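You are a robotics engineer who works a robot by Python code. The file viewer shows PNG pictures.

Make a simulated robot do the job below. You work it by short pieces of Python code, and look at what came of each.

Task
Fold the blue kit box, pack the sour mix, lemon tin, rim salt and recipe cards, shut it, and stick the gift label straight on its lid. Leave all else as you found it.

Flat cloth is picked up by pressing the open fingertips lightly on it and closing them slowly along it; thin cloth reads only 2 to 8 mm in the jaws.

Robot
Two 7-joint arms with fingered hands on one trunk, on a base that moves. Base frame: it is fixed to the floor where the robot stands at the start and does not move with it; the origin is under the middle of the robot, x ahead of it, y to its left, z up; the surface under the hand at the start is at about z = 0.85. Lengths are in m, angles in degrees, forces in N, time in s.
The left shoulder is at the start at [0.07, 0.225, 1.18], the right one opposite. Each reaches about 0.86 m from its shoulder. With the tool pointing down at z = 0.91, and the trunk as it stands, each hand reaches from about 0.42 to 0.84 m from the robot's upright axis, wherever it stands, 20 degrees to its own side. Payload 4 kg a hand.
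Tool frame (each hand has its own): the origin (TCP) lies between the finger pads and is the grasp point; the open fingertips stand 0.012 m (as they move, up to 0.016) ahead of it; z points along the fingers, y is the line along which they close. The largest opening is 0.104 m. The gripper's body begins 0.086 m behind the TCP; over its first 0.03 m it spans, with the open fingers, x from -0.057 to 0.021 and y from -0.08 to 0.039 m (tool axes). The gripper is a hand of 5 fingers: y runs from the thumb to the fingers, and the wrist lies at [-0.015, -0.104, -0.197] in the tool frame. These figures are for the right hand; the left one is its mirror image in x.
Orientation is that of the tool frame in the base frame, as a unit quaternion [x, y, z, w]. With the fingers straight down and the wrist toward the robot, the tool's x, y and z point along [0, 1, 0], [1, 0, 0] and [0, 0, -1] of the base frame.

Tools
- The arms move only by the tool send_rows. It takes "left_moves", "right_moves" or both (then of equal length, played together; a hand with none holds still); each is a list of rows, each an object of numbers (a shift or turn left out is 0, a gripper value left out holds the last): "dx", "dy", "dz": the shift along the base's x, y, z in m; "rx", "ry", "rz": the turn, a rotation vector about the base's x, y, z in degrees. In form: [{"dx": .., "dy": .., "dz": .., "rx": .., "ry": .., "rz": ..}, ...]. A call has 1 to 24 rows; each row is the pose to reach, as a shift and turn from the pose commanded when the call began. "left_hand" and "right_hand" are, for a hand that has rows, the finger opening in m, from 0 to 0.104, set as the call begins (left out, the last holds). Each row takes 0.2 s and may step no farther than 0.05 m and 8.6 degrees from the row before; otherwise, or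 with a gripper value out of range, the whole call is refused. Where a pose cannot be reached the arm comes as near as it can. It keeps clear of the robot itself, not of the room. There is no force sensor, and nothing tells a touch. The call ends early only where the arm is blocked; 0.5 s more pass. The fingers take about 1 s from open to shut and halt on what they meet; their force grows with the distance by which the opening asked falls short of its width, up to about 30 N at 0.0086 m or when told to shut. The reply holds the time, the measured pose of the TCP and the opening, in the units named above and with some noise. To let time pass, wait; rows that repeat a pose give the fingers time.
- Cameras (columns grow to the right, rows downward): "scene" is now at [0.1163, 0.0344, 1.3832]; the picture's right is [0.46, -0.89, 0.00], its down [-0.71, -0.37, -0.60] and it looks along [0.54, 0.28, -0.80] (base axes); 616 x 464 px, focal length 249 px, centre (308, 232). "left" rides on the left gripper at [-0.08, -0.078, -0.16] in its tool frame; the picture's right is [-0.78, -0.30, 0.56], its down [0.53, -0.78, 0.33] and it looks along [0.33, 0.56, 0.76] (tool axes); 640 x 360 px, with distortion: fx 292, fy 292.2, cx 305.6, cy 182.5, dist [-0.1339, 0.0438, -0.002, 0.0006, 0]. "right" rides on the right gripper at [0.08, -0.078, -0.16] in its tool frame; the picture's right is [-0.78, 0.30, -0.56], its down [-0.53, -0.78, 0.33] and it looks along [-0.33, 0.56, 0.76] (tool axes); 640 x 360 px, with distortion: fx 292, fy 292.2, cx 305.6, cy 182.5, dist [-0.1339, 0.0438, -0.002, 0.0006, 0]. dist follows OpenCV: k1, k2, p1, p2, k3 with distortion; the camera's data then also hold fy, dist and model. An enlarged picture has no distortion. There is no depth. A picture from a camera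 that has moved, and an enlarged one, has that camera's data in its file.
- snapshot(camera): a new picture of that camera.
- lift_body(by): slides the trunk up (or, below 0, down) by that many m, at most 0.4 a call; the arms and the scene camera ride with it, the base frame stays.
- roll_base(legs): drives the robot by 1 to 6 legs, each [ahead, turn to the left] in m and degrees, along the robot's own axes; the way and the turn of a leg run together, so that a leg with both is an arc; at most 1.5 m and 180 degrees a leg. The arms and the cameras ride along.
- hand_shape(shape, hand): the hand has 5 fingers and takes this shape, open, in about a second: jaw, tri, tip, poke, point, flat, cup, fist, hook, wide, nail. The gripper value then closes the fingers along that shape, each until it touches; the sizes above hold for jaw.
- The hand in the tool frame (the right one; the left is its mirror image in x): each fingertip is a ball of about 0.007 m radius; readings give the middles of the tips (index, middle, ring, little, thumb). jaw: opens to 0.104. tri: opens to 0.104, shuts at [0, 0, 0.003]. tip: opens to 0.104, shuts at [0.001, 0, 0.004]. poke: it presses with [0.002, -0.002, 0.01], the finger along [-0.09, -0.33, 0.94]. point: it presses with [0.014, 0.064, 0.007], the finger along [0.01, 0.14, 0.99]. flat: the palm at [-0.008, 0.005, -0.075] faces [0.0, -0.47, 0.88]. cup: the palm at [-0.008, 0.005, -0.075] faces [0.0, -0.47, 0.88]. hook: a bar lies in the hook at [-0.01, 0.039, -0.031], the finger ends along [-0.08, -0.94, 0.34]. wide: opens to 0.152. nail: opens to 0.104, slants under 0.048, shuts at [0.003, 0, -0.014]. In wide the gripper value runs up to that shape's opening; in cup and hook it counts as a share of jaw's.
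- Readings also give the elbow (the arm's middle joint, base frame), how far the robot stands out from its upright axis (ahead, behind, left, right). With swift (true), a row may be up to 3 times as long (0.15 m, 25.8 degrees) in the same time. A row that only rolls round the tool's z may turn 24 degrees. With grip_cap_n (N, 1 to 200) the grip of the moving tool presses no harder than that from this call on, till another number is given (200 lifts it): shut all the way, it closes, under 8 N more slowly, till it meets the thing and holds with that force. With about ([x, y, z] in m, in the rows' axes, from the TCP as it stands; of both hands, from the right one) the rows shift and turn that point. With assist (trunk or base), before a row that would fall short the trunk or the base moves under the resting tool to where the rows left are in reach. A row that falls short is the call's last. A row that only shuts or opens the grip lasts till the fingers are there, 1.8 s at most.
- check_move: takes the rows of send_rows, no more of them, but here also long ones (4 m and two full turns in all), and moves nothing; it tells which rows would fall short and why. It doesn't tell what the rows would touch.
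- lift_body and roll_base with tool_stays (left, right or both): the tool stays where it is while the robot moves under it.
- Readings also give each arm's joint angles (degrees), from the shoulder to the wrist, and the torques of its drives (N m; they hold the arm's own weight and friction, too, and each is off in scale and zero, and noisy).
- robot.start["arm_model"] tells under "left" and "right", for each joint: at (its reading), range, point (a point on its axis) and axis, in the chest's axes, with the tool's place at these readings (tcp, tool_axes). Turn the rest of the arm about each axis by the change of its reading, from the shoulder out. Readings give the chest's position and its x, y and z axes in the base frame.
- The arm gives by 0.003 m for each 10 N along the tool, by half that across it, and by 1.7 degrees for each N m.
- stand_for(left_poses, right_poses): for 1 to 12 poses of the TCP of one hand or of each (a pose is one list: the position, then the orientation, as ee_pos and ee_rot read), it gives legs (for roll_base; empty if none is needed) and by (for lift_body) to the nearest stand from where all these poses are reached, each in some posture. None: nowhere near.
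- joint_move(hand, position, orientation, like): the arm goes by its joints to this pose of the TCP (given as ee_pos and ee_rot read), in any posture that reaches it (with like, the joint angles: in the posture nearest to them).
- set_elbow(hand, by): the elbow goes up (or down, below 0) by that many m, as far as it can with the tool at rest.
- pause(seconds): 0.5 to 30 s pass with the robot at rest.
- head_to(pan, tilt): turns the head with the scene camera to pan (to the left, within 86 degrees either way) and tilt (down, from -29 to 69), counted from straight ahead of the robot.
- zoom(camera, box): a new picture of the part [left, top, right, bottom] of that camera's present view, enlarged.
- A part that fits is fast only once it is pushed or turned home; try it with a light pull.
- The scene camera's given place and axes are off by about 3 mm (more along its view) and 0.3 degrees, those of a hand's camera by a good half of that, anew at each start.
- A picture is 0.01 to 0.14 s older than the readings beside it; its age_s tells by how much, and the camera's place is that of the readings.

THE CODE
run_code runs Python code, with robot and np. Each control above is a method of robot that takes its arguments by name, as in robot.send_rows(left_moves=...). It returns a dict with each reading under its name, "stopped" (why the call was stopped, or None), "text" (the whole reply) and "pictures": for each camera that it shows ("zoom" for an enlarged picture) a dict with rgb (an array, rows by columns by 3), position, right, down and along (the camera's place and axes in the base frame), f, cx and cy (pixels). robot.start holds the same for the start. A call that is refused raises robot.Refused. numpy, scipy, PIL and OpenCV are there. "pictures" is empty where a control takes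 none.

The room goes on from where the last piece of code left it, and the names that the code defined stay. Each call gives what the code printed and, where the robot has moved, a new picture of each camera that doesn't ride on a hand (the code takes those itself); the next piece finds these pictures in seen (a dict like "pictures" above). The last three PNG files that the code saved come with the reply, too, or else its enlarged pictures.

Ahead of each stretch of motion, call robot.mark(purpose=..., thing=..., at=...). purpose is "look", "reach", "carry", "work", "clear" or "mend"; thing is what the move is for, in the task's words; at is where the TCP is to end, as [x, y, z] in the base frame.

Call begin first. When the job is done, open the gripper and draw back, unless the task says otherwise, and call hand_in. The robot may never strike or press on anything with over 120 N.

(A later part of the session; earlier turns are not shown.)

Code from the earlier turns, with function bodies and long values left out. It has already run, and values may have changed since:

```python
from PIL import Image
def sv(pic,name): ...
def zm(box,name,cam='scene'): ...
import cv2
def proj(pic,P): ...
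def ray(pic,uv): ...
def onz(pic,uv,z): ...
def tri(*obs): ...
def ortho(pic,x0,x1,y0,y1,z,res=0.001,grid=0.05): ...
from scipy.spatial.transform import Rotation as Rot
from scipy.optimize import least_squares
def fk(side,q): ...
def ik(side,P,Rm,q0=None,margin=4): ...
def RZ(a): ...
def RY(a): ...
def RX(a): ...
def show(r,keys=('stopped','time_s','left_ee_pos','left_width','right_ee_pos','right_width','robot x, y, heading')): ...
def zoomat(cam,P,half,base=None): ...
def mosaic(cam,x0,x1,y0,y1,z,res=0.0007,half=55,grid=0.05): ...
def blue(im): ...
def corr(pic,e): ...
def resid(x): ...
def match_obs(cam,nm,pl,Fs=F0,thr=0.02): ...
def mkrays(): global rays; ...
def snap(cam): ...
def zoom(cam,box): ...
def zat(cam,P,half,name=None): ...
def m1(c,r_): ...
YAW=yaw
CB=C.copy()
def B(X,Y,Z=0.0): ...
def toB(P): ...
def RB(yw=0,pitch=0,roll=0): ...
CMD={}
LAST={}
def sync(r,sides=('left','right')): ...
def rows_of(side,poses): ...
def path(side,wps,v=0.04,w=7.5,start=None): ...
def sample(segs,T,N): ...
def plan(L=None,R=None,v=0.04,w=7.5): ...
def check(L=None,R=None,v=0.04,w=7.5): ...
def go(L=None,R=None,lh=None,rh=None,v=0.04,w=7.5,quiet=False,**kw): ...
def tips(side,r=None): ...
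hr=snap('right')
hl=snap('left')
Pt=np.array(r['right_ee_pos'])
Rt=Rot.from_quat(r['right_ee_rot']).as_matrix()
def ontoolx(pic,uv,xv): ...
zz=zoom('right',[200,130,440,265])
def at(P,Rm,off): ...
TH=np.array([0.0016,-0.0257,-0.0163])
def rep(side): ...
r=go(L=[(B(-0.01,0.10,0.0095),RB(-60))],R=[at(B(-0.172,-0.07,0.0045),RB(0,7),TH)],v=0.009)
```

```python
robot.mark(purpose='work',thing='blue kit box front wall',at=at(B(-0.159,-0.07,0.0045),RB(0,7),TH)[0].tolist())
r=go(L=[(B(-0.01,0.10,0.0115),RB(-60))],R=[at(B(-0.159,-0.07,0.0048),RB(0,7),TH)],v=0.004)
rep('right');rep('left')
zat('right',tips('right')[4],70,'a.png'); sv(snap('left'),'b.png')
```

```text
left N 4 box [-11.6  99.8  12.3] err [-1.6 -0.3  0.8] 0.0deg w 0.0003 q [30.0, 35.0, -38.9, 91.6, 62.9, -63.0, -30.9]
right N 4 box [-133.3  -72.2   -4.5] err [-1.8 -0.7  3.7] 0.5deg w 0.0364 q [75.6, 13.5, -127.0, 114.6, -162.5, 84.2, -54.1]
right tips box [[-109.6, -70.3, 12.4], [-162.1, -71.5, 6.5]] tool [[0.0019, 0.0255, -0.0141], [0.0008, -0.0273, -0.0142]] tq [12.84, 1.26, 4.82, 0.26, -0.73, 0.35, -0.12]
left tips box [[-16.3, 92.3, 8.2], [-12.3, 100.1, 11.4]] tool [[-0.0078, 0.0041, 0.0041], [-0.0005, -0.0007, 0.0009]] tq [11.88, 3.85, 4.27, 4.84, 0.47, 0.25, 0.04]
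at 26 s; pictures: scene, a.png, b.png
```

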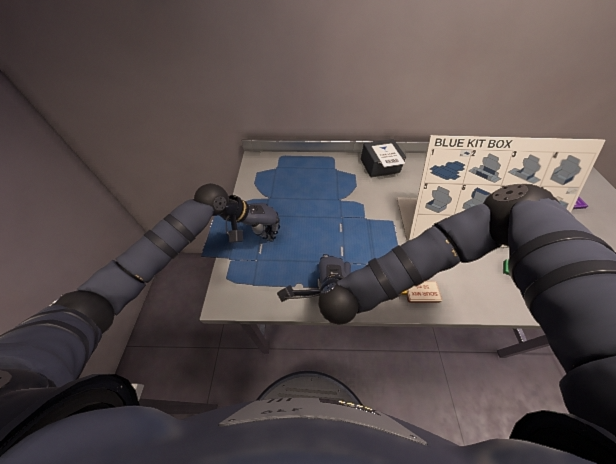

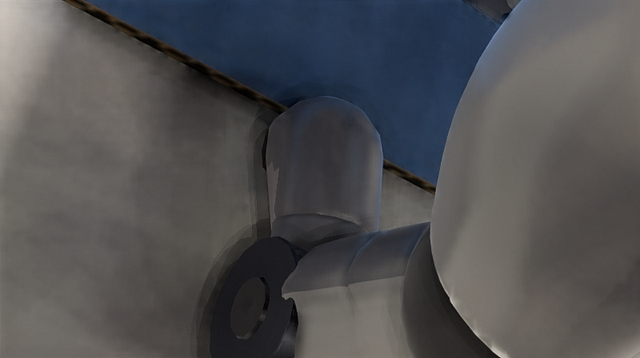

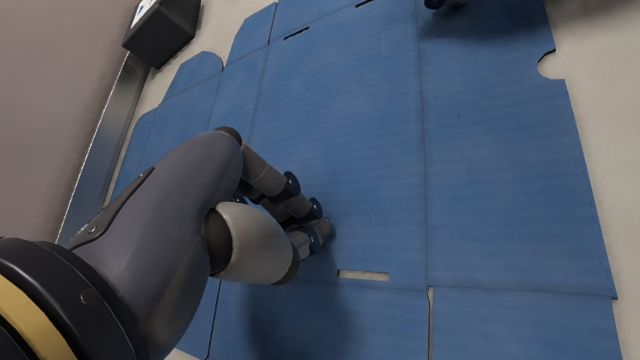

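```python
def Hm(p,axis,ang):
    T=np.eye(4); T[:3,:3]=Rot.from_rotvec(np.radians(ang)*np.array(axis,float)).as_matrix(); T[:3,3]=np.array(p)-T[:3,:3]@np.array(p); return T
ANG=dict(F=0,Bk=0,lid=0,tuck=0,eFL=0,eFR=0,eBL=0,eBR=0,sL=0,sR=0,b1L=0,b1R=0,b2L=0,b2R=0,wL=0,wR=0)
def panels(A=None):
    A={**ANG,**(A or {})}; out={}; I=np.eye(4)
    def add(nm,T,pts): out[nm]=np.array([(T@np.r_[p[0],p[1],0,1])[:3] for p in pts])/1000
    add('base',I,[(-82.2,-124.5),(-82.2,124.5),(82.2,124.5),(82.2,-124.5)])
    TF=Hm([-82.2,0,0],[0,1,0],A['F']); add('F',TF,[(-82.2,-123),(-160,-123),(-160,-11),(-149,0),(-160,11),(-160,123),(-82.2,123)])
    TB=Hm([82.2,0,0],[0,-1,0],A['Bk']); add('Bk',TB,[(82.2,-123),(160,-123),(160,123),(82.2,123)])
    TL=TB@Hm([160,0,0],[0,-1,0],A['lid']); add('lid',TL,[(160,-115),(320,-115),(320,115),(160,115)])
    add('tuck',TL@Hm([320,0,0],[0,-1,0],A['tuck']),[(320,-110),(372,-110),(387,-104),(392.6,-90),(392.6,90),(387,104),(372,110),(320,110)])
    for s,n_ in((1,'L'),(-1,'R')):
        add('eF'+n_,TF@Hm([0,123*s,0],[s,0,0],A['eF'+n_]),[(-85,123*s),(-85,196*s),(-88,200*s),(-142,200*s),(-154.6,175*s),(-158.3,123*s)])
        add('eB'+n_,TB@Hm([0,123*s,0],[s,0,0],A['eB'+n_]),[(85,123*s),(85,196*s),(88,200*s),(142,200*s),(154.6,175*s),(158.3,123*s)])
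        add('w'+n_,TL@Hm([0,115*s,0],[s,0,0],A['w'+n_]),[(161,115*s),(164,130*s),(176,147*s),(198,165*s),(228.3,183.5*s),(289.3,184*s),(313.6,115*s)])
        T1=Hm([0,124.5*s,0],[s,0,0],A['s'+n_]); add('s'+n_,T1,[(-83,124.5*s),(-83,204.9*s),(83,204.9*s),(83,124.5*s)])
        T3=T1@Hm([0,204.9*s,0],[s,0,0],A['b1'+n_])@Hm([0,211.7*s,0],[s,0,0],A['b2'+n_])
        add('i'+n_,T3,[(-78.7,211.7*s),(-76,287*s),(-59,287*s),(-59,290.3*s),(-27.6,290.3*s),(-27.6,287*s),(27.6,287*s),(27.6,290.3*s),(59,290.3*s),(59,287*s),(76,287*s),(78.7,211.7*s)])
        for sx in(1,-1): add('slot%s%d'%(n_,sx),I,[(26.3*sx,117.7*s),(60.3*sx,117.7*s),(60.3*sx,121.9*s),(26.3*sx,121.9*s)])
    return out
def overlay(pic,name,A=None,only=None,up=1):
    im=np.ascontiguousarray(np.asarray(pic['rgb']).astype(np.uint8)).copy()
    if up!=1: im=cv2.resize(im,None,fx=up,fy=up,interpolation=cv2.INTER_CUBIC)
    for nm,pts in panels(A).items():
        if only and nm not in only: continue
        pp=np.concatenate([np.linspace(a,b,8) for a,b in zip(pts,np.roll(pts,-1,0))])
        uv,zz=proj(pic,[B(*p) for p in pp])
        if (zz>0.02).all() and np.abs(uv).max()<5000: cv2.polylines(im,[np.round((uv*up)*8).astype(np.int32)],False,(255,255,0),1,cv2.LINE_AA,3)
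    Image.fromarray(im).save(name)
def fitpose(pairs,setit=True):
    """pairs: (pic,uv,(X,Y,Z) in mm box frame)"""
    global CB,YAW
    def f(x): return np.concatenate([(proj(pic,np.r_[x[0],x[1],CB[2]]+RZ(x[2])@(np.array(P)/1000))[0][0]-uv)/pic['f']*np.linalg.norm(CB-pic['position'])*1000 for pic,uv,P in pairs])
    s=least_squares(f,[CB[0],CB[1],YAW]); print('pose',np.round(s.x,4),'res mm',np.round(s.fun,1))
    if setit: CB=np.r_[s.x[:2],CB[2]]; YAW=s.x[2]
hl=snap('left'); hr=snap('right')
za=zoom('scene',[245,145,375,243]); sv(za,'a.png'); sv(hr,'b.png'); zb=zoom('scene',[195,210,325,308]); sv(zb,'c.png')
```

```text
at 26 s; pictures: a.png, b.png, c.png
```

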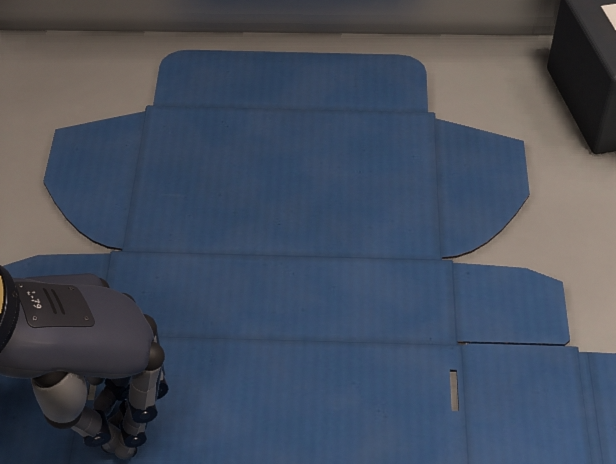

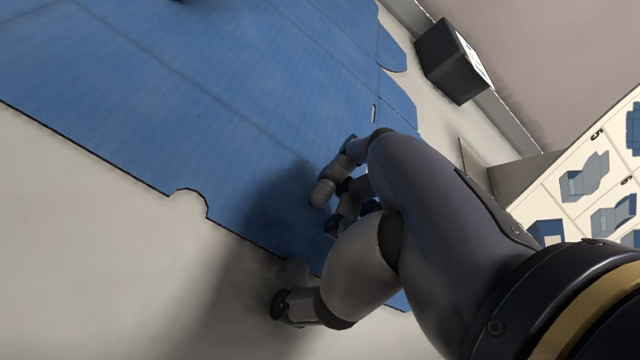

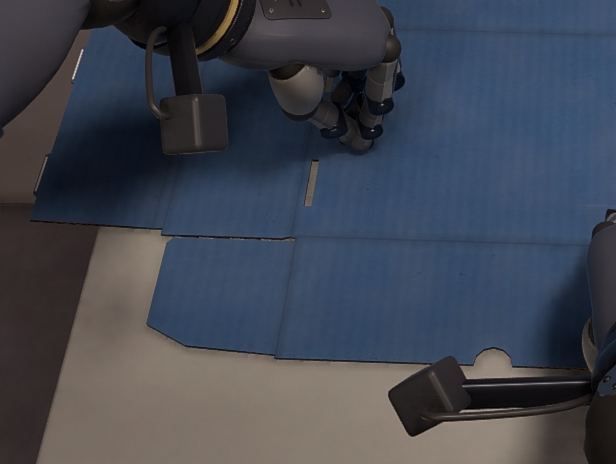

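```python
fitpose([(za,(55,129),(289.3,184,0)),(za,(524,141),(289.3,-184,0)),(za,(563,282),(142.2,-200,0)),(zb,(147,324),(-142,200,0)),(zb,(31,220),(-76,287,0))])
print([np.round(toB(onz(hr,uv,0.852))*1000,1) for uv in [(0,100),(169,196),(208,218),(280,257),(405,312)]])
rep('right')
zz=zoom('right',[160,180,400,315]); overlay(zz,'a.png',up=2)
sv(zoom('left',[380,0,620,135]),'b.png')
```

```text
pose [0.4016 0.3134 3.9153] res mm [ 0.4  0.2  0.2 -0.3 -0.  -0.4  0.2  0.2 -0.6 -0.1]
[array([-159. ,   96.2,    0. ]), array([-159.1,   12.4,    0. ]), array([-159.3,  -10.6,    0. ]), array([-159.6,  -58.2,    0. ]), array([-154.3, -172.3,    0. ])]
right tips box [[-115.6, -67.3, 12.4], [-168.1, -67.0, 6.5]] tool [[0.0019, 0.0255, -0.0141], [0.0008, -0.0273, -0.0142]] tq [12.84, 1.26, 4.82, 0.26, -0.73, 0.35, -0.12]
at 26 s; pictures: a.png, b.png
```

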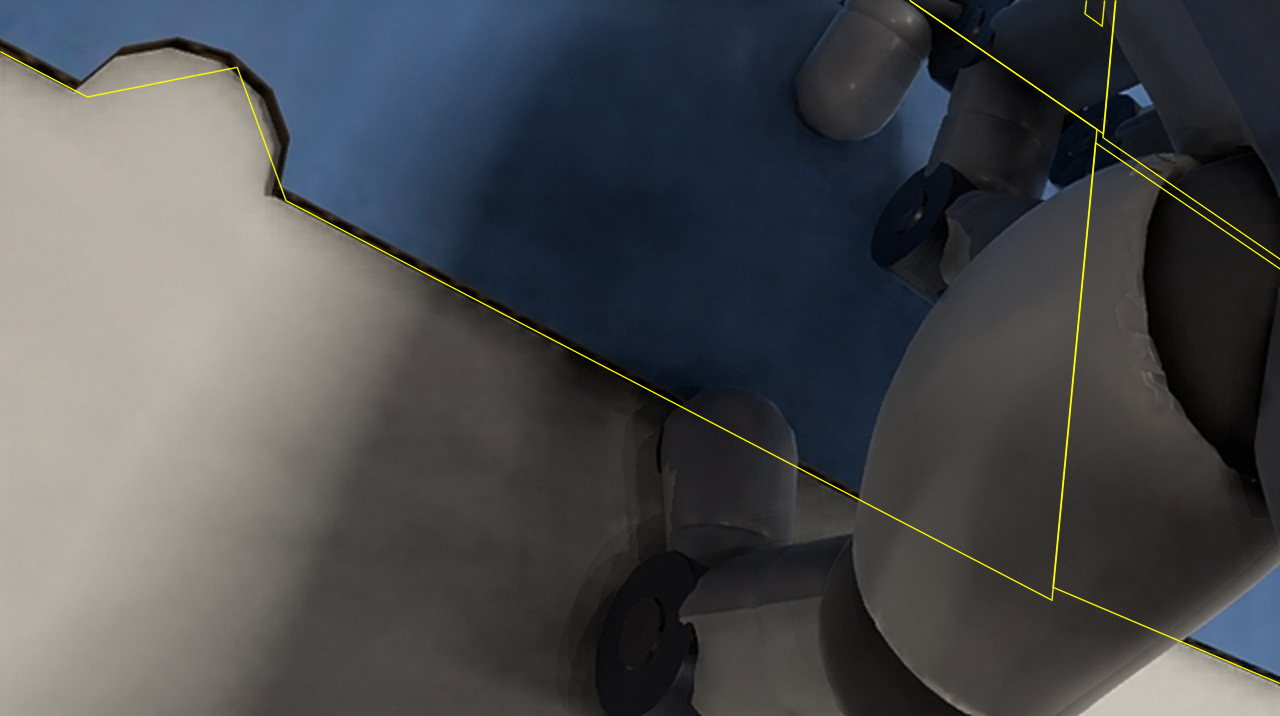

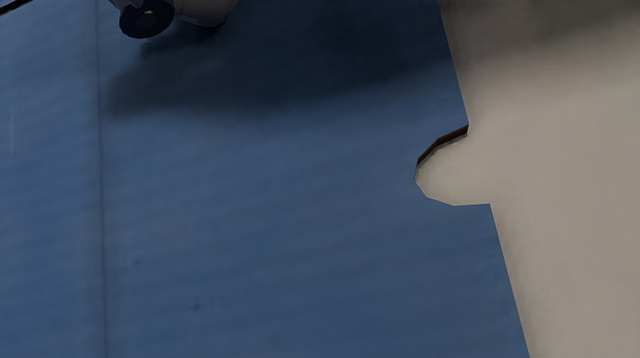

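```python
print(np.round([toB(p)*1000 for p in tips('left')],1)); print(LAST['r']['left_fingertips'])
zz=zoom('right',[245,240,345,296]); im=np.asarray(zz['rgb']).astype(float); im=np.clip(im*2.2,0,255)
Image.fromarray(cv2.resize(im.astype(np.uint8),None,fx=2,fy=2,interpolation=cv2.INTER_CUBIC)).save('a.png')
zz2=zoom('right',[275,165,365,216]); im=np.clip(np.asarray(zz2['rgb']).astype(float)*2.2,0,255)
Image.fromarray(cv2.resize(im.astype(np.uint8),None,fx=2,fy=2,interpolation=cv2.INTER_CUBIC)).save('b.png')
print(proj(zz,tips('right')[4])[0]*2,proj(zz2,tips('right')[0])[0]*2,zz['f'],np.linalg.norm(tips('right')[4]-zz['position']))
```

```text
[[-17.7  92.6   8.2]
 [ -4.1 101.5   8.1]
 [ 12.4 109.9  12.4]
 [ 25.5 115.8  24.2]
 [-13.5 100.3  11.4]]
[[-0.0078, 0.0041, 0.0041], [0.0084, 0.0027, 0.0042], [0.0269, 0.0032, -0.0001], [0.0412, 0.0042, -0.0119], [-0.0005, -0.0007, 0.0009]]
[[639.43570991 428.04200864]] [[621.0363065  464.82860927]] 1777.2 0.17114057197430332
at 26 s; pictures: a.png, b.png
```

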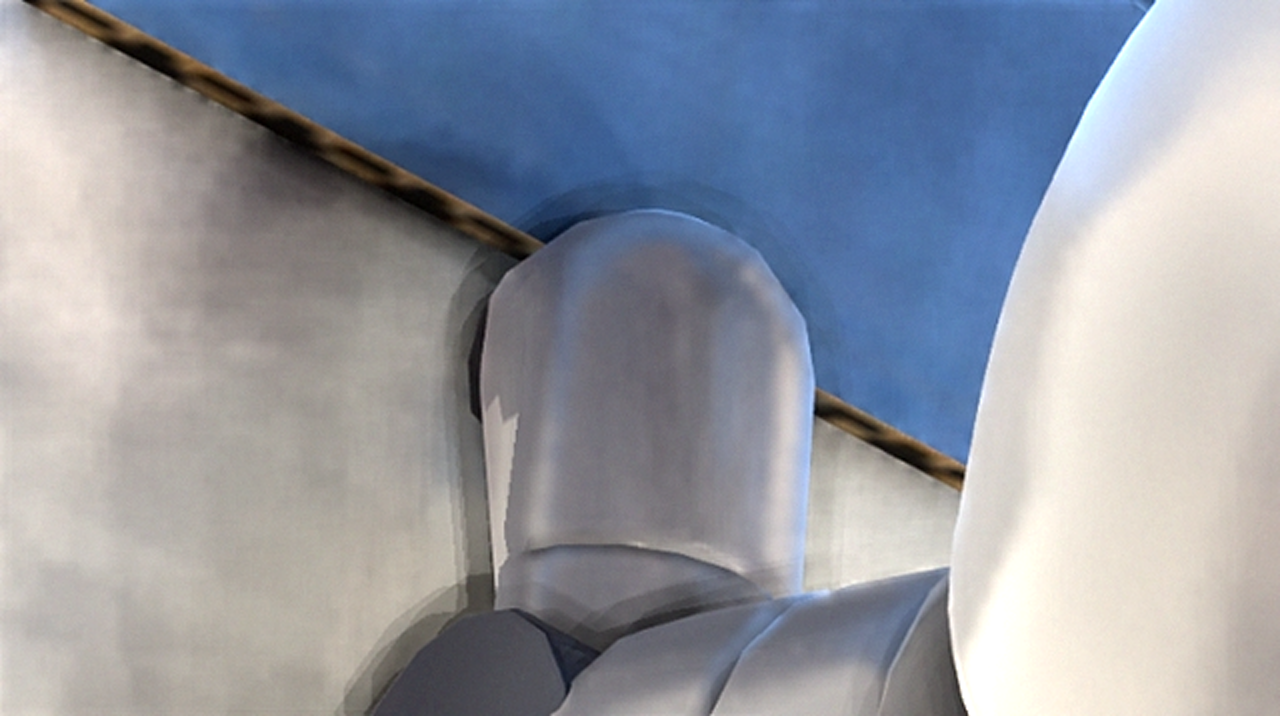

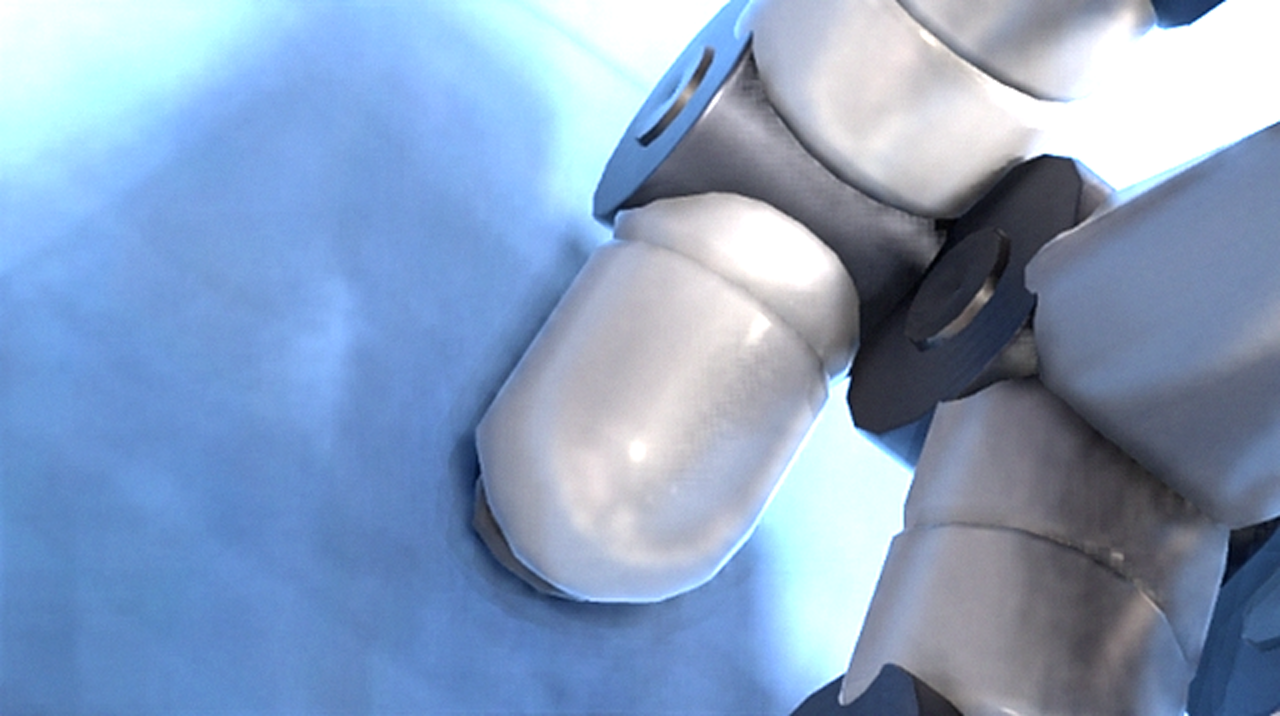

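```python
robot.mark(purpose='work',thing='blue kit box front wall',at=B(0.0,0.065,0.007).tolist())
RL=RB(-70,1.5)
r=go(L=[(CMD['left'][0]+[0,0,0.018],CMD['left'][1],0.018),(B(0,0.065,0.026),RL,0.012),(B(0,0.065,0.007),RL,0.008)],lh=0.10)
rep('left')
def arcF(a,rad,Y,off=0.0):
    a=np.radians(a); return B(-0.0822-rad*np.cos(a)-off*np.sin(a),Y,rad*np.sin(a)-off*np.cos(a))
r=go(R=[at(B(-0.160,-0.067,0.006),RB(-1.6,7),TH)],v=0.003); rep('right')
zat('right',tips('right')[4],70,'a.png')
r=go(R=[at(B(-0.159,-0.067,0.012),RB(-1.6,7),TH),at(B(-0.156,-0.067,0.024),RB(-1.6,7),TH)],v=0.004); rep('right')
overlay(zoom('right',[120,160,440,340]),'b.png',up=2)
```

```text
left N 7 box [-1.1 64.1 10. ] err [-1.  -0.9  3. ] 0.3deg w 0.097 q [34.0, 29.9, -41.2, 84.9, 67.1, -64.0, -40.8]
left tips box [[12.3, 10.9, 7.1], [-21.7, 119.1, 6.2]] tool [[-0.0058, 0.0545, 0.0045], [-0.0005, -0.0588, 0.0021]] tq [10.95, 3.15, 3.39, 4.13, 0.13, 0.34, 0.02]
right N 2 box [-134.6  -69.1   -5.5] err [-2.   0.2  1.5] 0.3deg w 0.0367 q [75.9, 13.8, -127.0, 114.1, -162.5, 83.5, -54.5]
right tips box [[-110.9, -67.8, 11.5], [-163.1, -65.9, 4.8]] tool [[0.0019, 0.0255, -0.0141], [0.0024, -0.0272, -0.0136]] tq [13.76, 0.56, 4.68, 0.55, -0.9, 0.54, 0.0]
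right N 5 box [-128.4  -70.8   10.9] err [ 0.3 -1.4 -0.1] 0.2deg w 0.0366 q [77.8, 14.5, -125.6, 115.8, -160.7, 84.0, -55.5]
right tips box [[-104.7, -69.5, 28.0], [-156.0, -67.8, 22.9]] tool [[0.0019, 0.0255, -0.0141], [0.0023, -0.026, -0.0152]] tq [13.03, 0.4, 5.49, 2.2, -0.73, 0.41, -0.04]
at 31 s; pictures: scene, a.png, b.png
```

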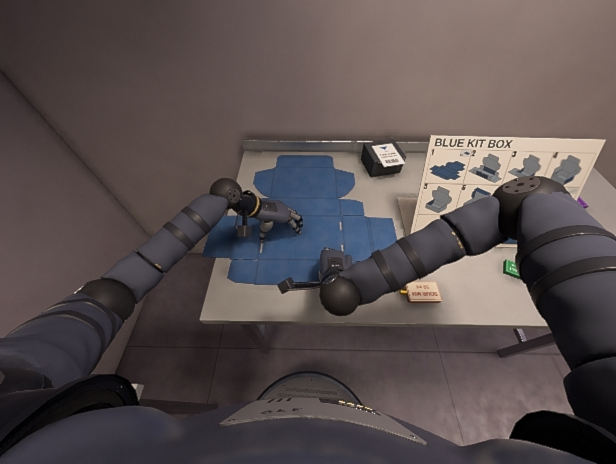

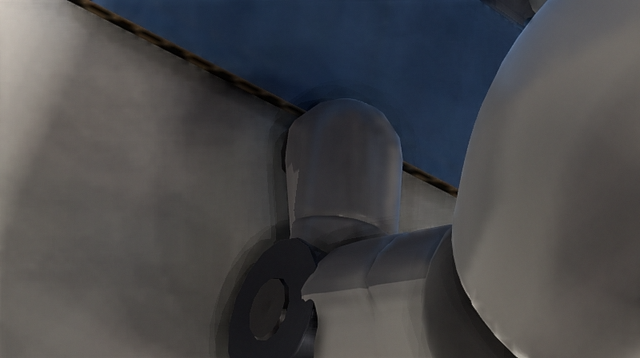

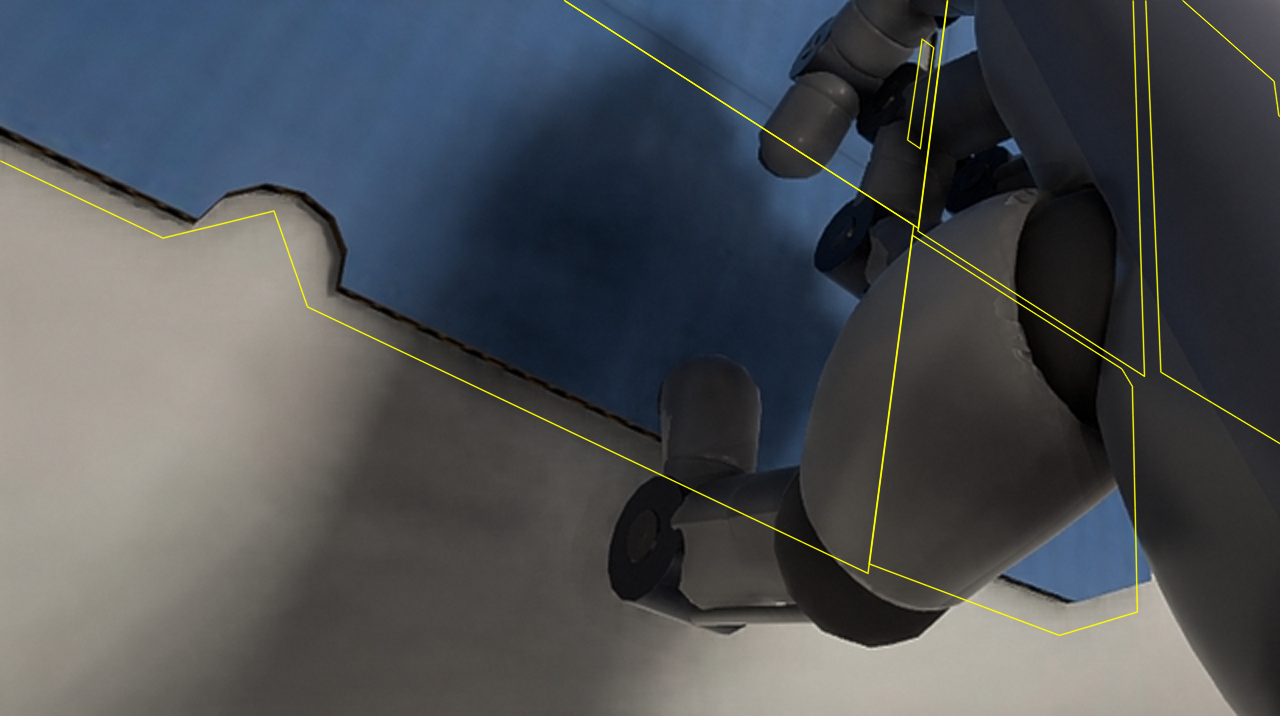

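```python
za=zoom('scene',[245,145,405,265]); sv(za,'a.png'); zb=zoom('scene',[185,215,345,335]); sv(zb,'b.png')
```

```text
at 32 s; pictures: a.png, b.png
```

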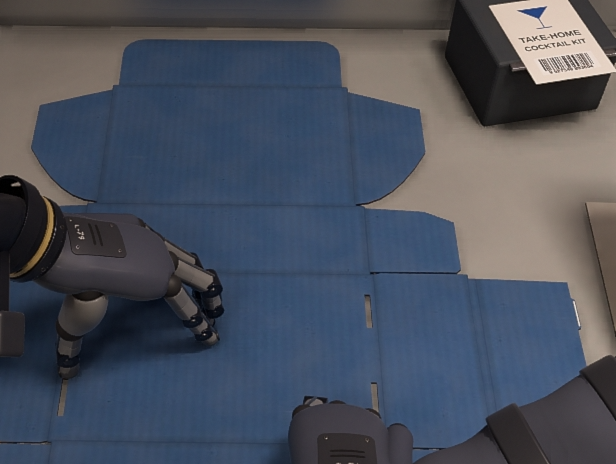

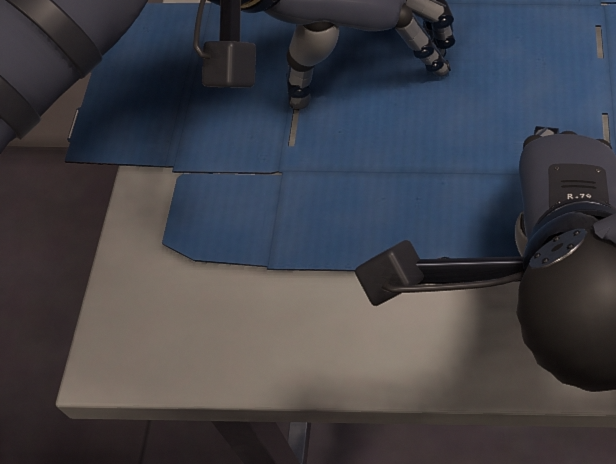

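```python
fitpose([(za,(40,105),(289.3,184,0)),(za,(419,109),(289.3,-184,0)),(za,(454,222),(142.2,-200,0)),(zb,(163,243),(-142,200,0)),(zb,(66,161),(-76,287,0)),(za,(568,283),(76,-287,0))])
TC=onz(zb,(56,406),0.850); T2=onz(zb,(615,416),0.850); T3=onz(zb,(118,168),0.85)
print(TC,T2,T3,np.round(toB(TC),4),np.round(toB(T2),4),np.round(toB(T3),4))
rep('left'); print(np.round(toB(CMD['left'][0]),4))
```

```text
pose [0.407  0.3134 5.0211] res mm [ 0.1 -0.2  1.  -0.   0.1  0.   0.1  0.6 -0.6 -0.1 -0.4 -0.8]
[0.13177292 0.53611708 0.85      ] [0.1625765  0.18045881 0.85      ] [0.30540455 0.55245882 0.85      ] [-0.2547  0.246  -0.002 ] [-0.2551 -0.111  -0.002 ] [-0.0803  0.2471 -0.002 ]
left tips box [[8.5, 11.7, 7.8], [-22.5, 119.3, 6.9]] tool [[-0.0058, 0.0545, 0.0045], [0.0001, -0.0573, 0.0023]] tq [10.62, 2.44, 3.63, 4.18, 0.35, 0.27, -0.05]
[-0.0042  0.0655  0.007 ]
at 32 s; pictures: none, as the robot has not moved
```

```python
sh=RZ(YAW)@np.array([0,0.07,0])
Lw=[(CMD['left'][0]+sh,CMD['left'][1])]
Rw=[at(B(-0.19,-0.06,0.03)+sh,RB(10,30),TH)]
def arcF(a,rad,Y,off=0.009):
    a=np.radians(a); return B(-0.0822-rad*np.cos(a)-off*np.sin(a),Y,rad*np.sin(a)-off*np.cos(a))
fut=[at(B(-0.18,-0.06,-0.016)+sh,RB(10,30),TH),at(B(-0.15,-0.06,-0.014)+sh,RB(10,30),TH)]+[at(arcF(a,0.066,-0.06)+sh,RB(10,30-a*0.25),TH) for a in range(0,121,15)]
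c=check(L=Lw,R=Rw+fut)
if 'every row is in reach' in c['text']:
    robot.mark(purpose='carry',thing='blue kit box blank, to the table edges',at=(Lw[0][0]-RZ(1.7)@[0.2,0,0]).tolist())
    r=go(L=Lw,R=Rw,v=0.014,w=5); CB=CB+sh; rep('left')
    overlay(zoom('scene',[155,145,405,333]),'a.png',up=2)
```

```text
10 rows; right hand would fall short: row 4, 5, 6 (row 4: joint 3, 5 at its end (1 is at the shoulder); short by 0.015 m and 4.0 degrees; another posture of the arm reaches the last pose; with assist the robot looks for a place from which the rows are in reach)
left fingertips at the last pose, as now bent (base frame): [[0.406, 0.395, 0.857], [0.423, 0.4, 0.857], [0.438, 0.407, 0.86], [0.451, 0.415, 0.879], [0.367, 0.499, 0.856]]
right fingertips at the last pose, as now bent (base frame): [[0.399, 0.332, 0.911], [0.374, 0.314, 0.945], [0.375, 0.297, 0.954], [0.377, 0.286, 0.96], [0.349, 0.318, 0.913]
at 32 s; pictures: scene
```

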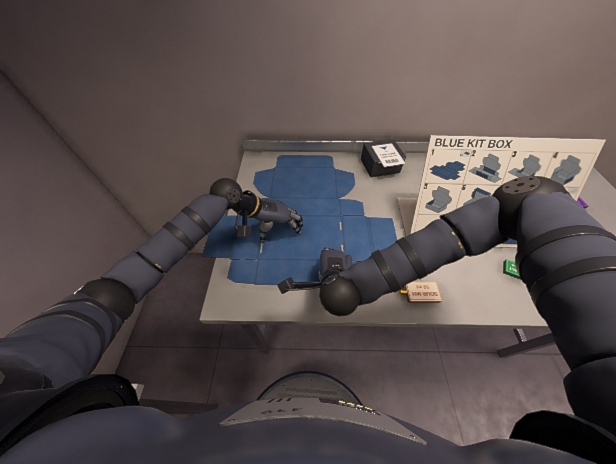

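```python
Rw=[at(B(-0.19,-0.08,0.10)+sh,RB(10,15),TH)]
c=check(L=Lw,R=Rw)
if 'every row is in reach' in c['text']:
    robot.mark(purpose='carry',thing='blue kit box blank, to the table edges',at=(Lw[0][0]-RZ(1.7)@[0.2,0,0]).tolist())
    r=go(L=Lw,R=Rw,v=0.016,w=5); CB=CB+sh; rep('left')
    overlay(zoom('scene',[155,145,405,333]),'a.png',up=2)
```

```text
3 rows; every row is in reach
left fingertips at the last pose, as now bent (base frame): [[0.406, 0.395, 0.857], [0.423, 0.4, 0.857], [0.438, 0.407, 0.86], [0.451, 0.415, 0.879], [0.367, 0.499, 0.856]]
right fingertips at the last pose, as now bent (base frame): [[0.267, 0.3, 0.963], [0.234, 0.28, 0.988], [0.234, 0.263, 0.995], [0.234, 0.251, 1.001], [0.219, 0.287, 0.951]]
left N 7 box [ -4.6 134.   11.6] err [-0.3 -1.5  4.6] 0.7deg w 0.0896 q [32.1, 36.7, -37.4, 84.6, 73.7, -65.5, -47.7]
right N 7 box [-160.    -7.6   90.6] err [ 1.2 -1.  -0.3] 0.3deg w 0.0366 q [84.4, 7.6, -122.7, 125.5, -162.5, 91.4, -59.0]
left tips box [[7.8, 10.6, 7.9], [-22.3, 112.0, 9.2]] tool [[-0.0058, 0.0545, 0.0045], [-0.001, -0.0511, 0.0017]] tq [9.33, 5.82, 3.97, 2.28, -0.36, 0.21, -0.3]
at 35 s; pictures: scene, a.png
```

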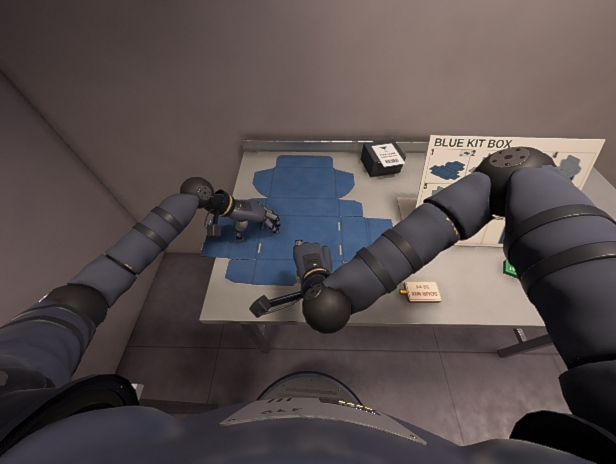

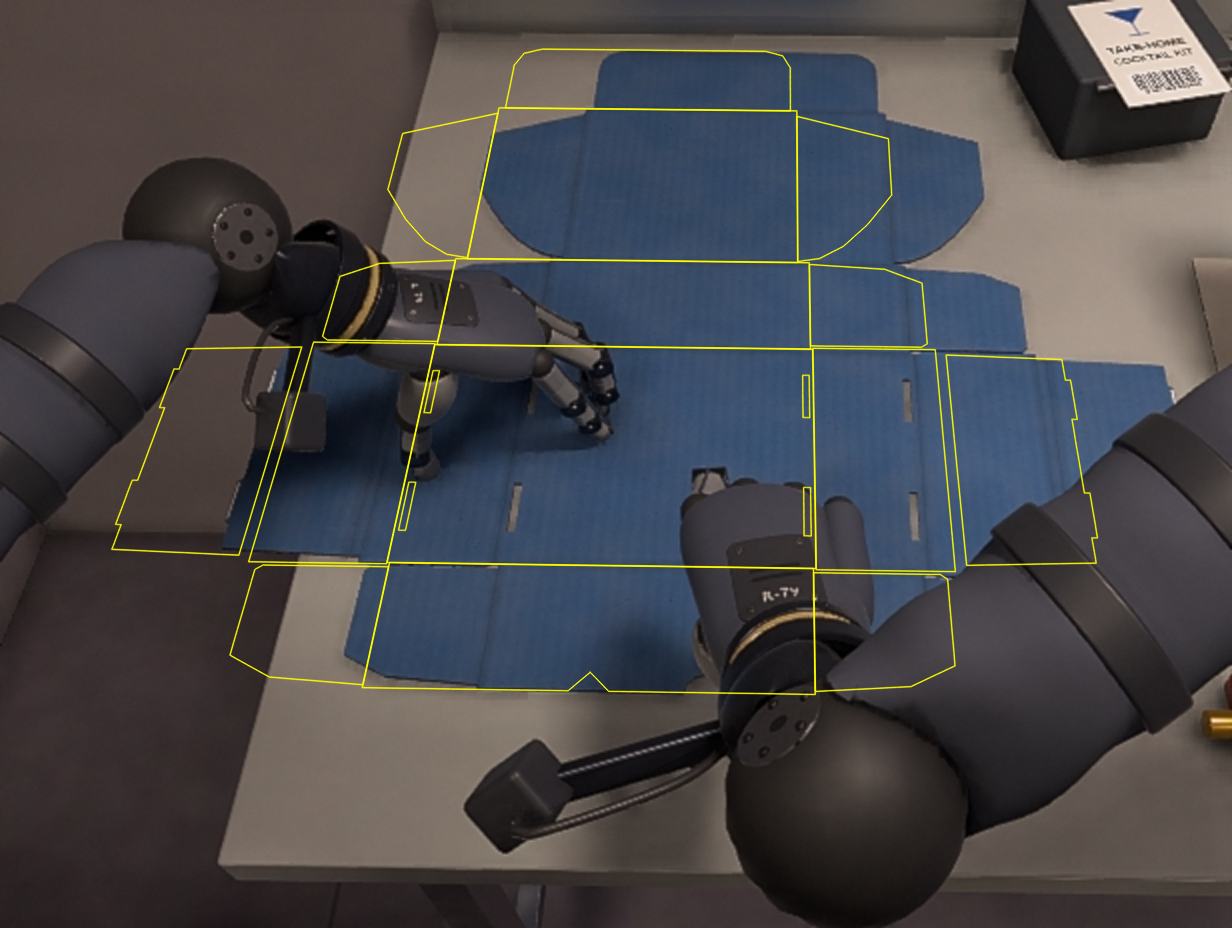

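```python
CB=CB-sh+RZ(YAW)@np.array([-0.001,0.005,0])
robot.mark(purpose='mend',thing='blue kit box blank, new hold',at=B(0,0.065,0.02).tolist())
r=go(L=[(CMD['left'][0]+[0,0,0.02],CMD['left'][1],0.02),(B(0,0.065,0.03),RB(-75,0))],v=0.03)
r=robot.hand_shape(shape='wide',hand='left'); LAST['r']=r; print(r['left_fingertips'],r['left_width'])
hl=snap('left'); sv(hl,'a.png'); zb=zat('scene',tips('left').mean(0),70,'b.png')
za=zoom('scene',[245,145,405,265]); sv(za,'c.png')
```

```text
left N 4 box [-2.  66.2 30.7] err [-2.1  1.   0.7] 0.5deg w 0.1001 q [37.1, 30.3, -41.5, 85.0, 69.2, -68.7, -43.0]
[[-0.0056, 0.0806, -0.0131], [0.0111, 0.0807, -0.0116], [0.0282, 0.0826, -0.0166], [0.0451, 0.0758, -0.0363], [0.0, -0.0841, -0.0135]] 0.1502
at 37 s; pictures: scene, a.png, b.png, c.png
```

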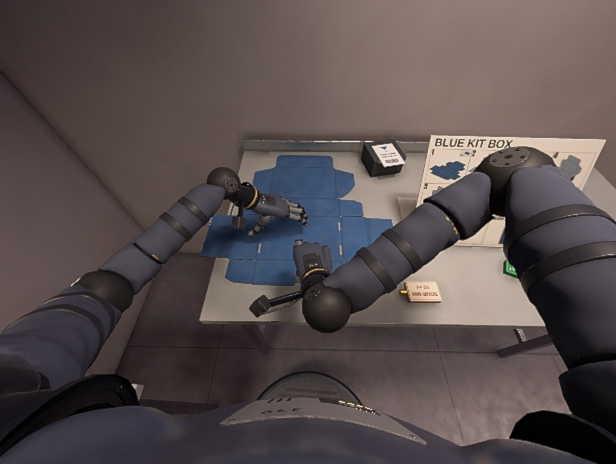

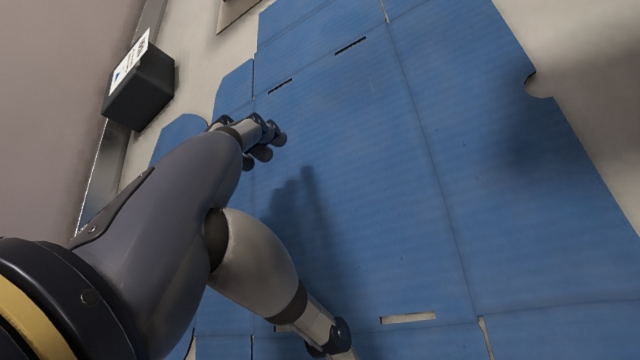

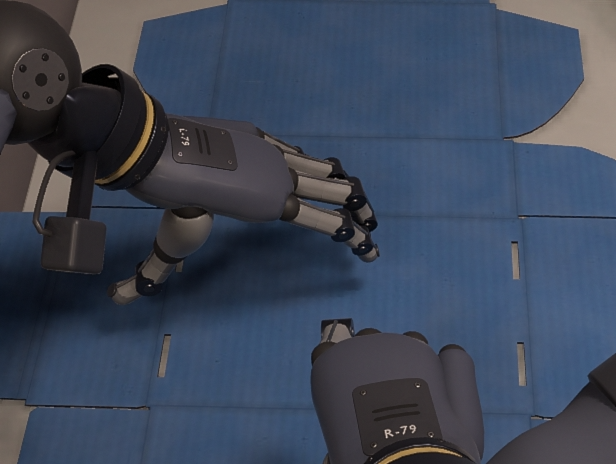

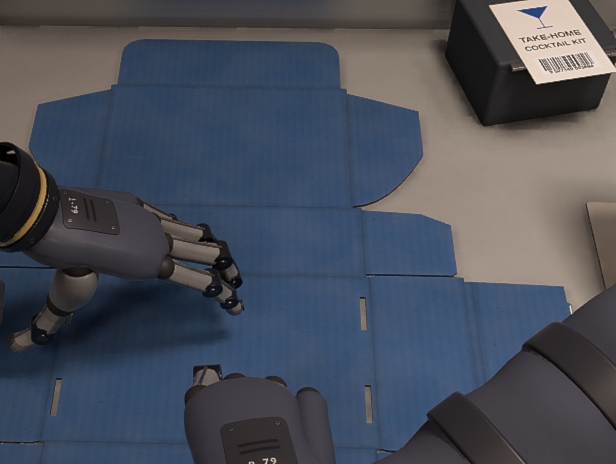

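```python
zz=zoom('left',[205,100,315,162]); sv(zz,'a.png'); print(proj(zz,tips('left'))[0])
fitpose([(za,(38,104),(289.3,184,0)),(za,(418,111),(289.3,-184,0)),(za,(451,225),(142.2,-200,0)),(za,(564,288),(76,-287,0)),(zb,(25,399),(-83,205,0))])
```

```text
[[ 415.37825679  233.05386271]
 [ 333.18848684  306.85092066]
 [ 218.91789815  351.10874504]
 [  31.79454091  401.45229581]
 [ 846.60205284 1691.34964953]]
pose [0.4064 0.3189 4.1134] res mm [ 0.9 -1.   1.2  0.  -0.2 -0.1 -0.6 -1.2 -0.9  1.5]
at 37 s; pictures: a.png
```

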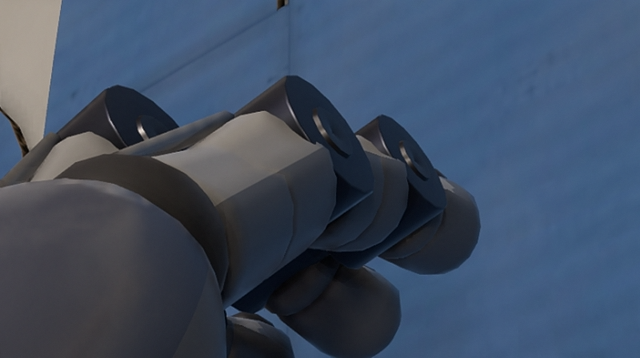

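```python
r=LAST['r']; Pt=np.array(r['left_ee_pos']);Rt=Rot.from_quat(r['left_ee_rot']).as_matrix()
print('DIP',ontoolx(zz,(412,163),-0.0056-0.0095),'PIP',ontoolx(zz,(331,135),-0.0056-0.0105),'tip',ontoolx(zz,(433,229),-0.0056))
```

```text
DIP [-0.0151      0.07690084 -0.02634782] PIP [-0.0161      0.06690644 -0.04576452] tip [-0.0056      0.0849824  -0.00758176]
at 37 s; pictures: none, as the robot has not moved
```

```python
robot.mark(purpose='carry',thing='blue kit box blank, to the table edges',at=B(-0.2,0.135,-0.007).tolist())
RL=RB(-75,0.5); p1=B(0,0.065,-0.0065); sh=RZ(5)@np.array([0,0.064,0])
r=go(L=[(p1,RL,0.012),(p1+sh*0.1,RL,0.005),(p1+sh,RZ(0.9)@RL,0.014)]); rep('left')
CB=CB+sh; YAW+=0.9
overlay(zoom('scene',[155,145,405,333]),'a.png',up=2)
```

```text
left N 9 box [ -2.9 130.   -6.1] err [-2.   0.9  0.4] 0.3deg w 0.1518 q [33.2, 34.8, -38.1, 79.3, 75.6, -66.5, -55.4]
left tips box [[13.9, 49.1, 9.4], [-26.1, 210.8, 7.8]] tool [[-0.0056, 0.0826, -0.0146], [-0.0004, -0.0839, -0.0148]] tq [13.47, 3.6, 5.13, 4.71, 0.73, 0.38, -0.02]
at 39 s; pictures: scene, a.png
```

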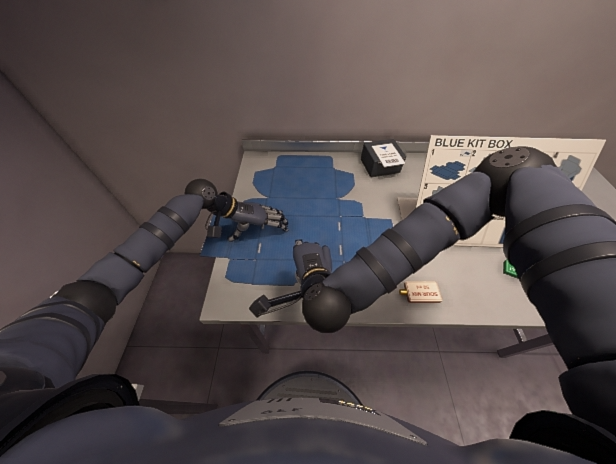

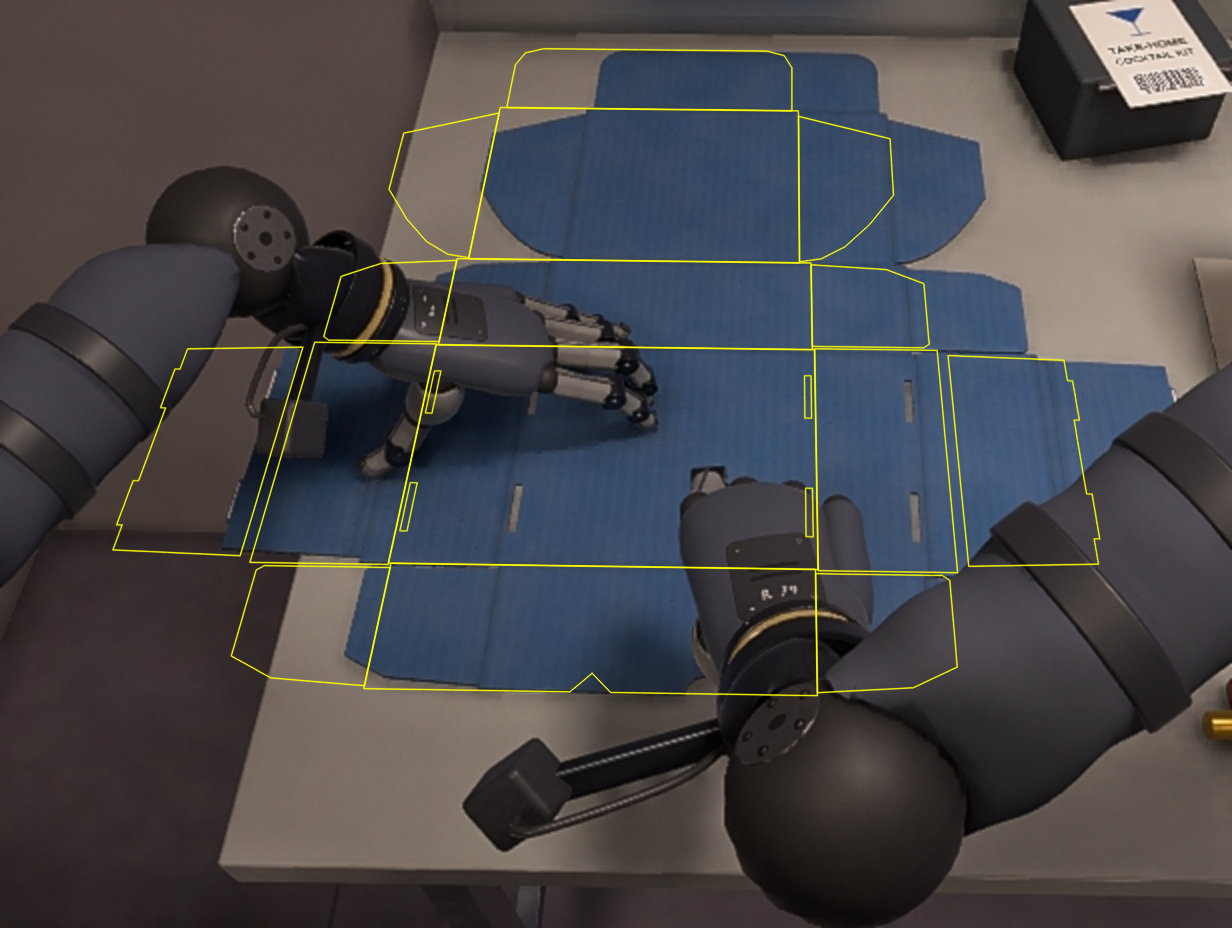

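```python
CB=CB-sh; YAW-=0.9
robot.mark(purpose='mend',thing='blue kit box blank, to the table edges',at=B(0,0.08,-0.013).tolist())
RL=RB(-75,0.0); p1=B(0,0.065,-0.0135)
r=go(L=[(B(0,0.075,-0.002),RL,0.03),(B(0,0.065,-0.005),RL,0.01),(p1,RL,0.005)]); rep('left'); print(np.round([toB(p)*1000 for p in tips('left')],1))
e=(np.array(r['left_ee_pos'])-CMD['left'][0])[2]
if e>0.0015:
    s1=RZ(5)@np.array([0,0.02,0]); r=go(L=[(p1+s1,RL,0.007)]); rep('left'); CB=CB+s1
    overlay(zoom('scene',[155,145,405,333]),'a.png',up=2)
```

```text
left N 5 box [-0.6 66.  -6.9] err [-0.7  0.9  6.6] 0.9deg w 0.1518 q [35.2, 28.3, -41.8, 79.2, 69.5, -65.0, -49.2]
left tips box [[15.5, -15.0, 8.8], [-22.9, 147.7, 7.8]] tool [[-0.0056, 0.0826, -0.0146], [0.0001, -0.0845, -0.0158]] tq [9.44, 1.6, 2.97, 3.63, 0.14, 0.14, -0.05]
[[ 15.5 -15.    8.8]
 [ 32.  -11.2   8.3]
 [ 48.   -7.8  11.8]
 [ 63.    3.9  32.6]
 [-22.9 147.7   7.8]]
left N 3 box [-0.7 81.5 -6.5] err [-0.2 -3.5  7. ] 0.9deg w 0.1518 q [34.7, 30.0, -40.9, 79.2, 71.1, -65.4, -51.1]
left tips box [[15.2, -0.2, 9.0], [-22.5, 162.6, 8.1]] tool [[-0.0058, 0.0832, -0.0146], [0.0003, -0.0838, -0.0156]] tq [10.53, 5.29, 3.2, 2.55, -0.49, -0.27, -0.1]
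at 41 s; pictures: scene, a.png
```

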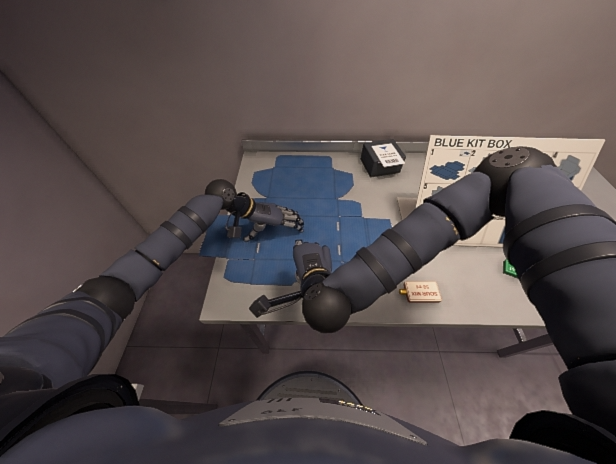

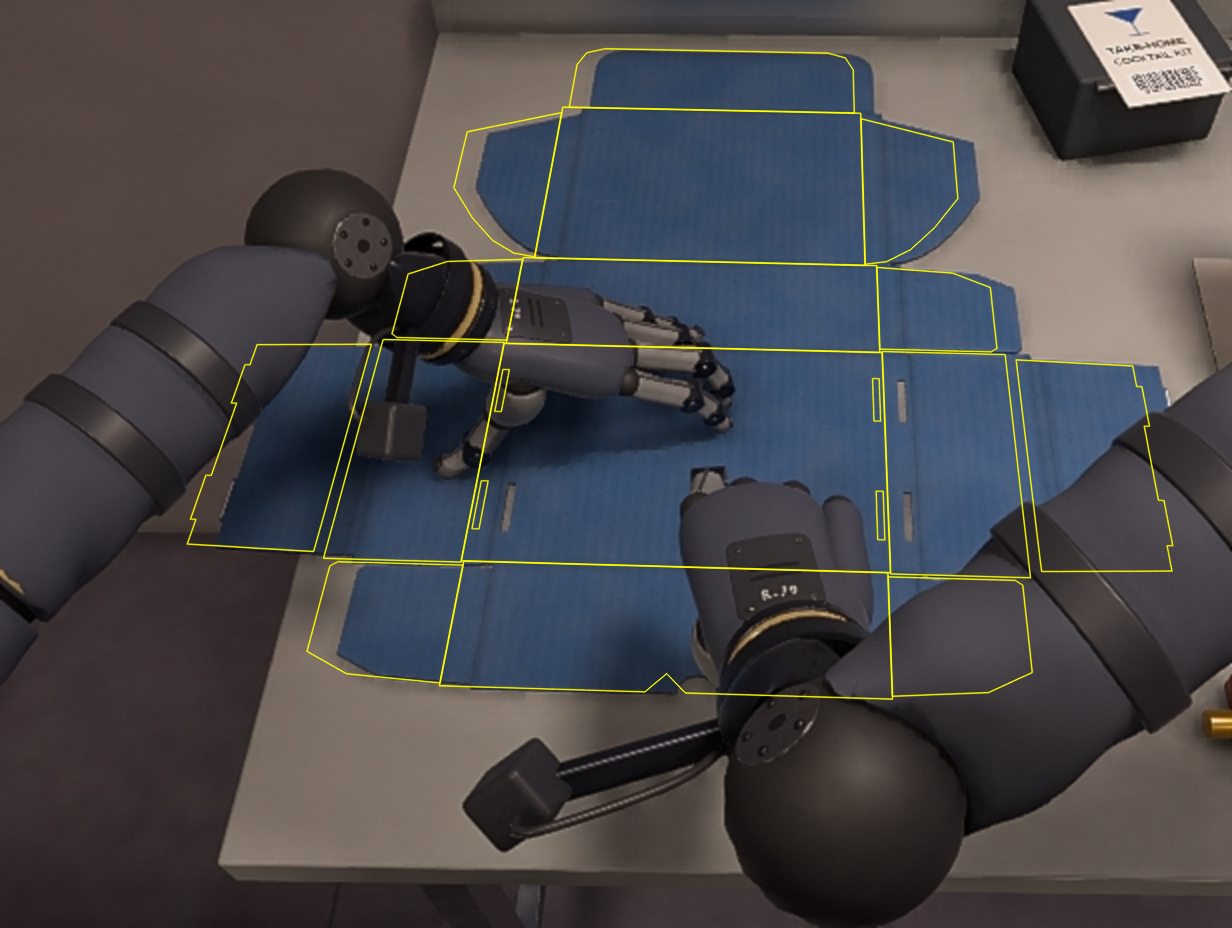

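```python
za=zoom('scene',[245,145,405,265]); sv(za,'a.png'); zb=zoom('scene',[185,215,345,335]); sv(zb,'b.png')
```

```text
at 41 s; pictures: a.png, b.png
```

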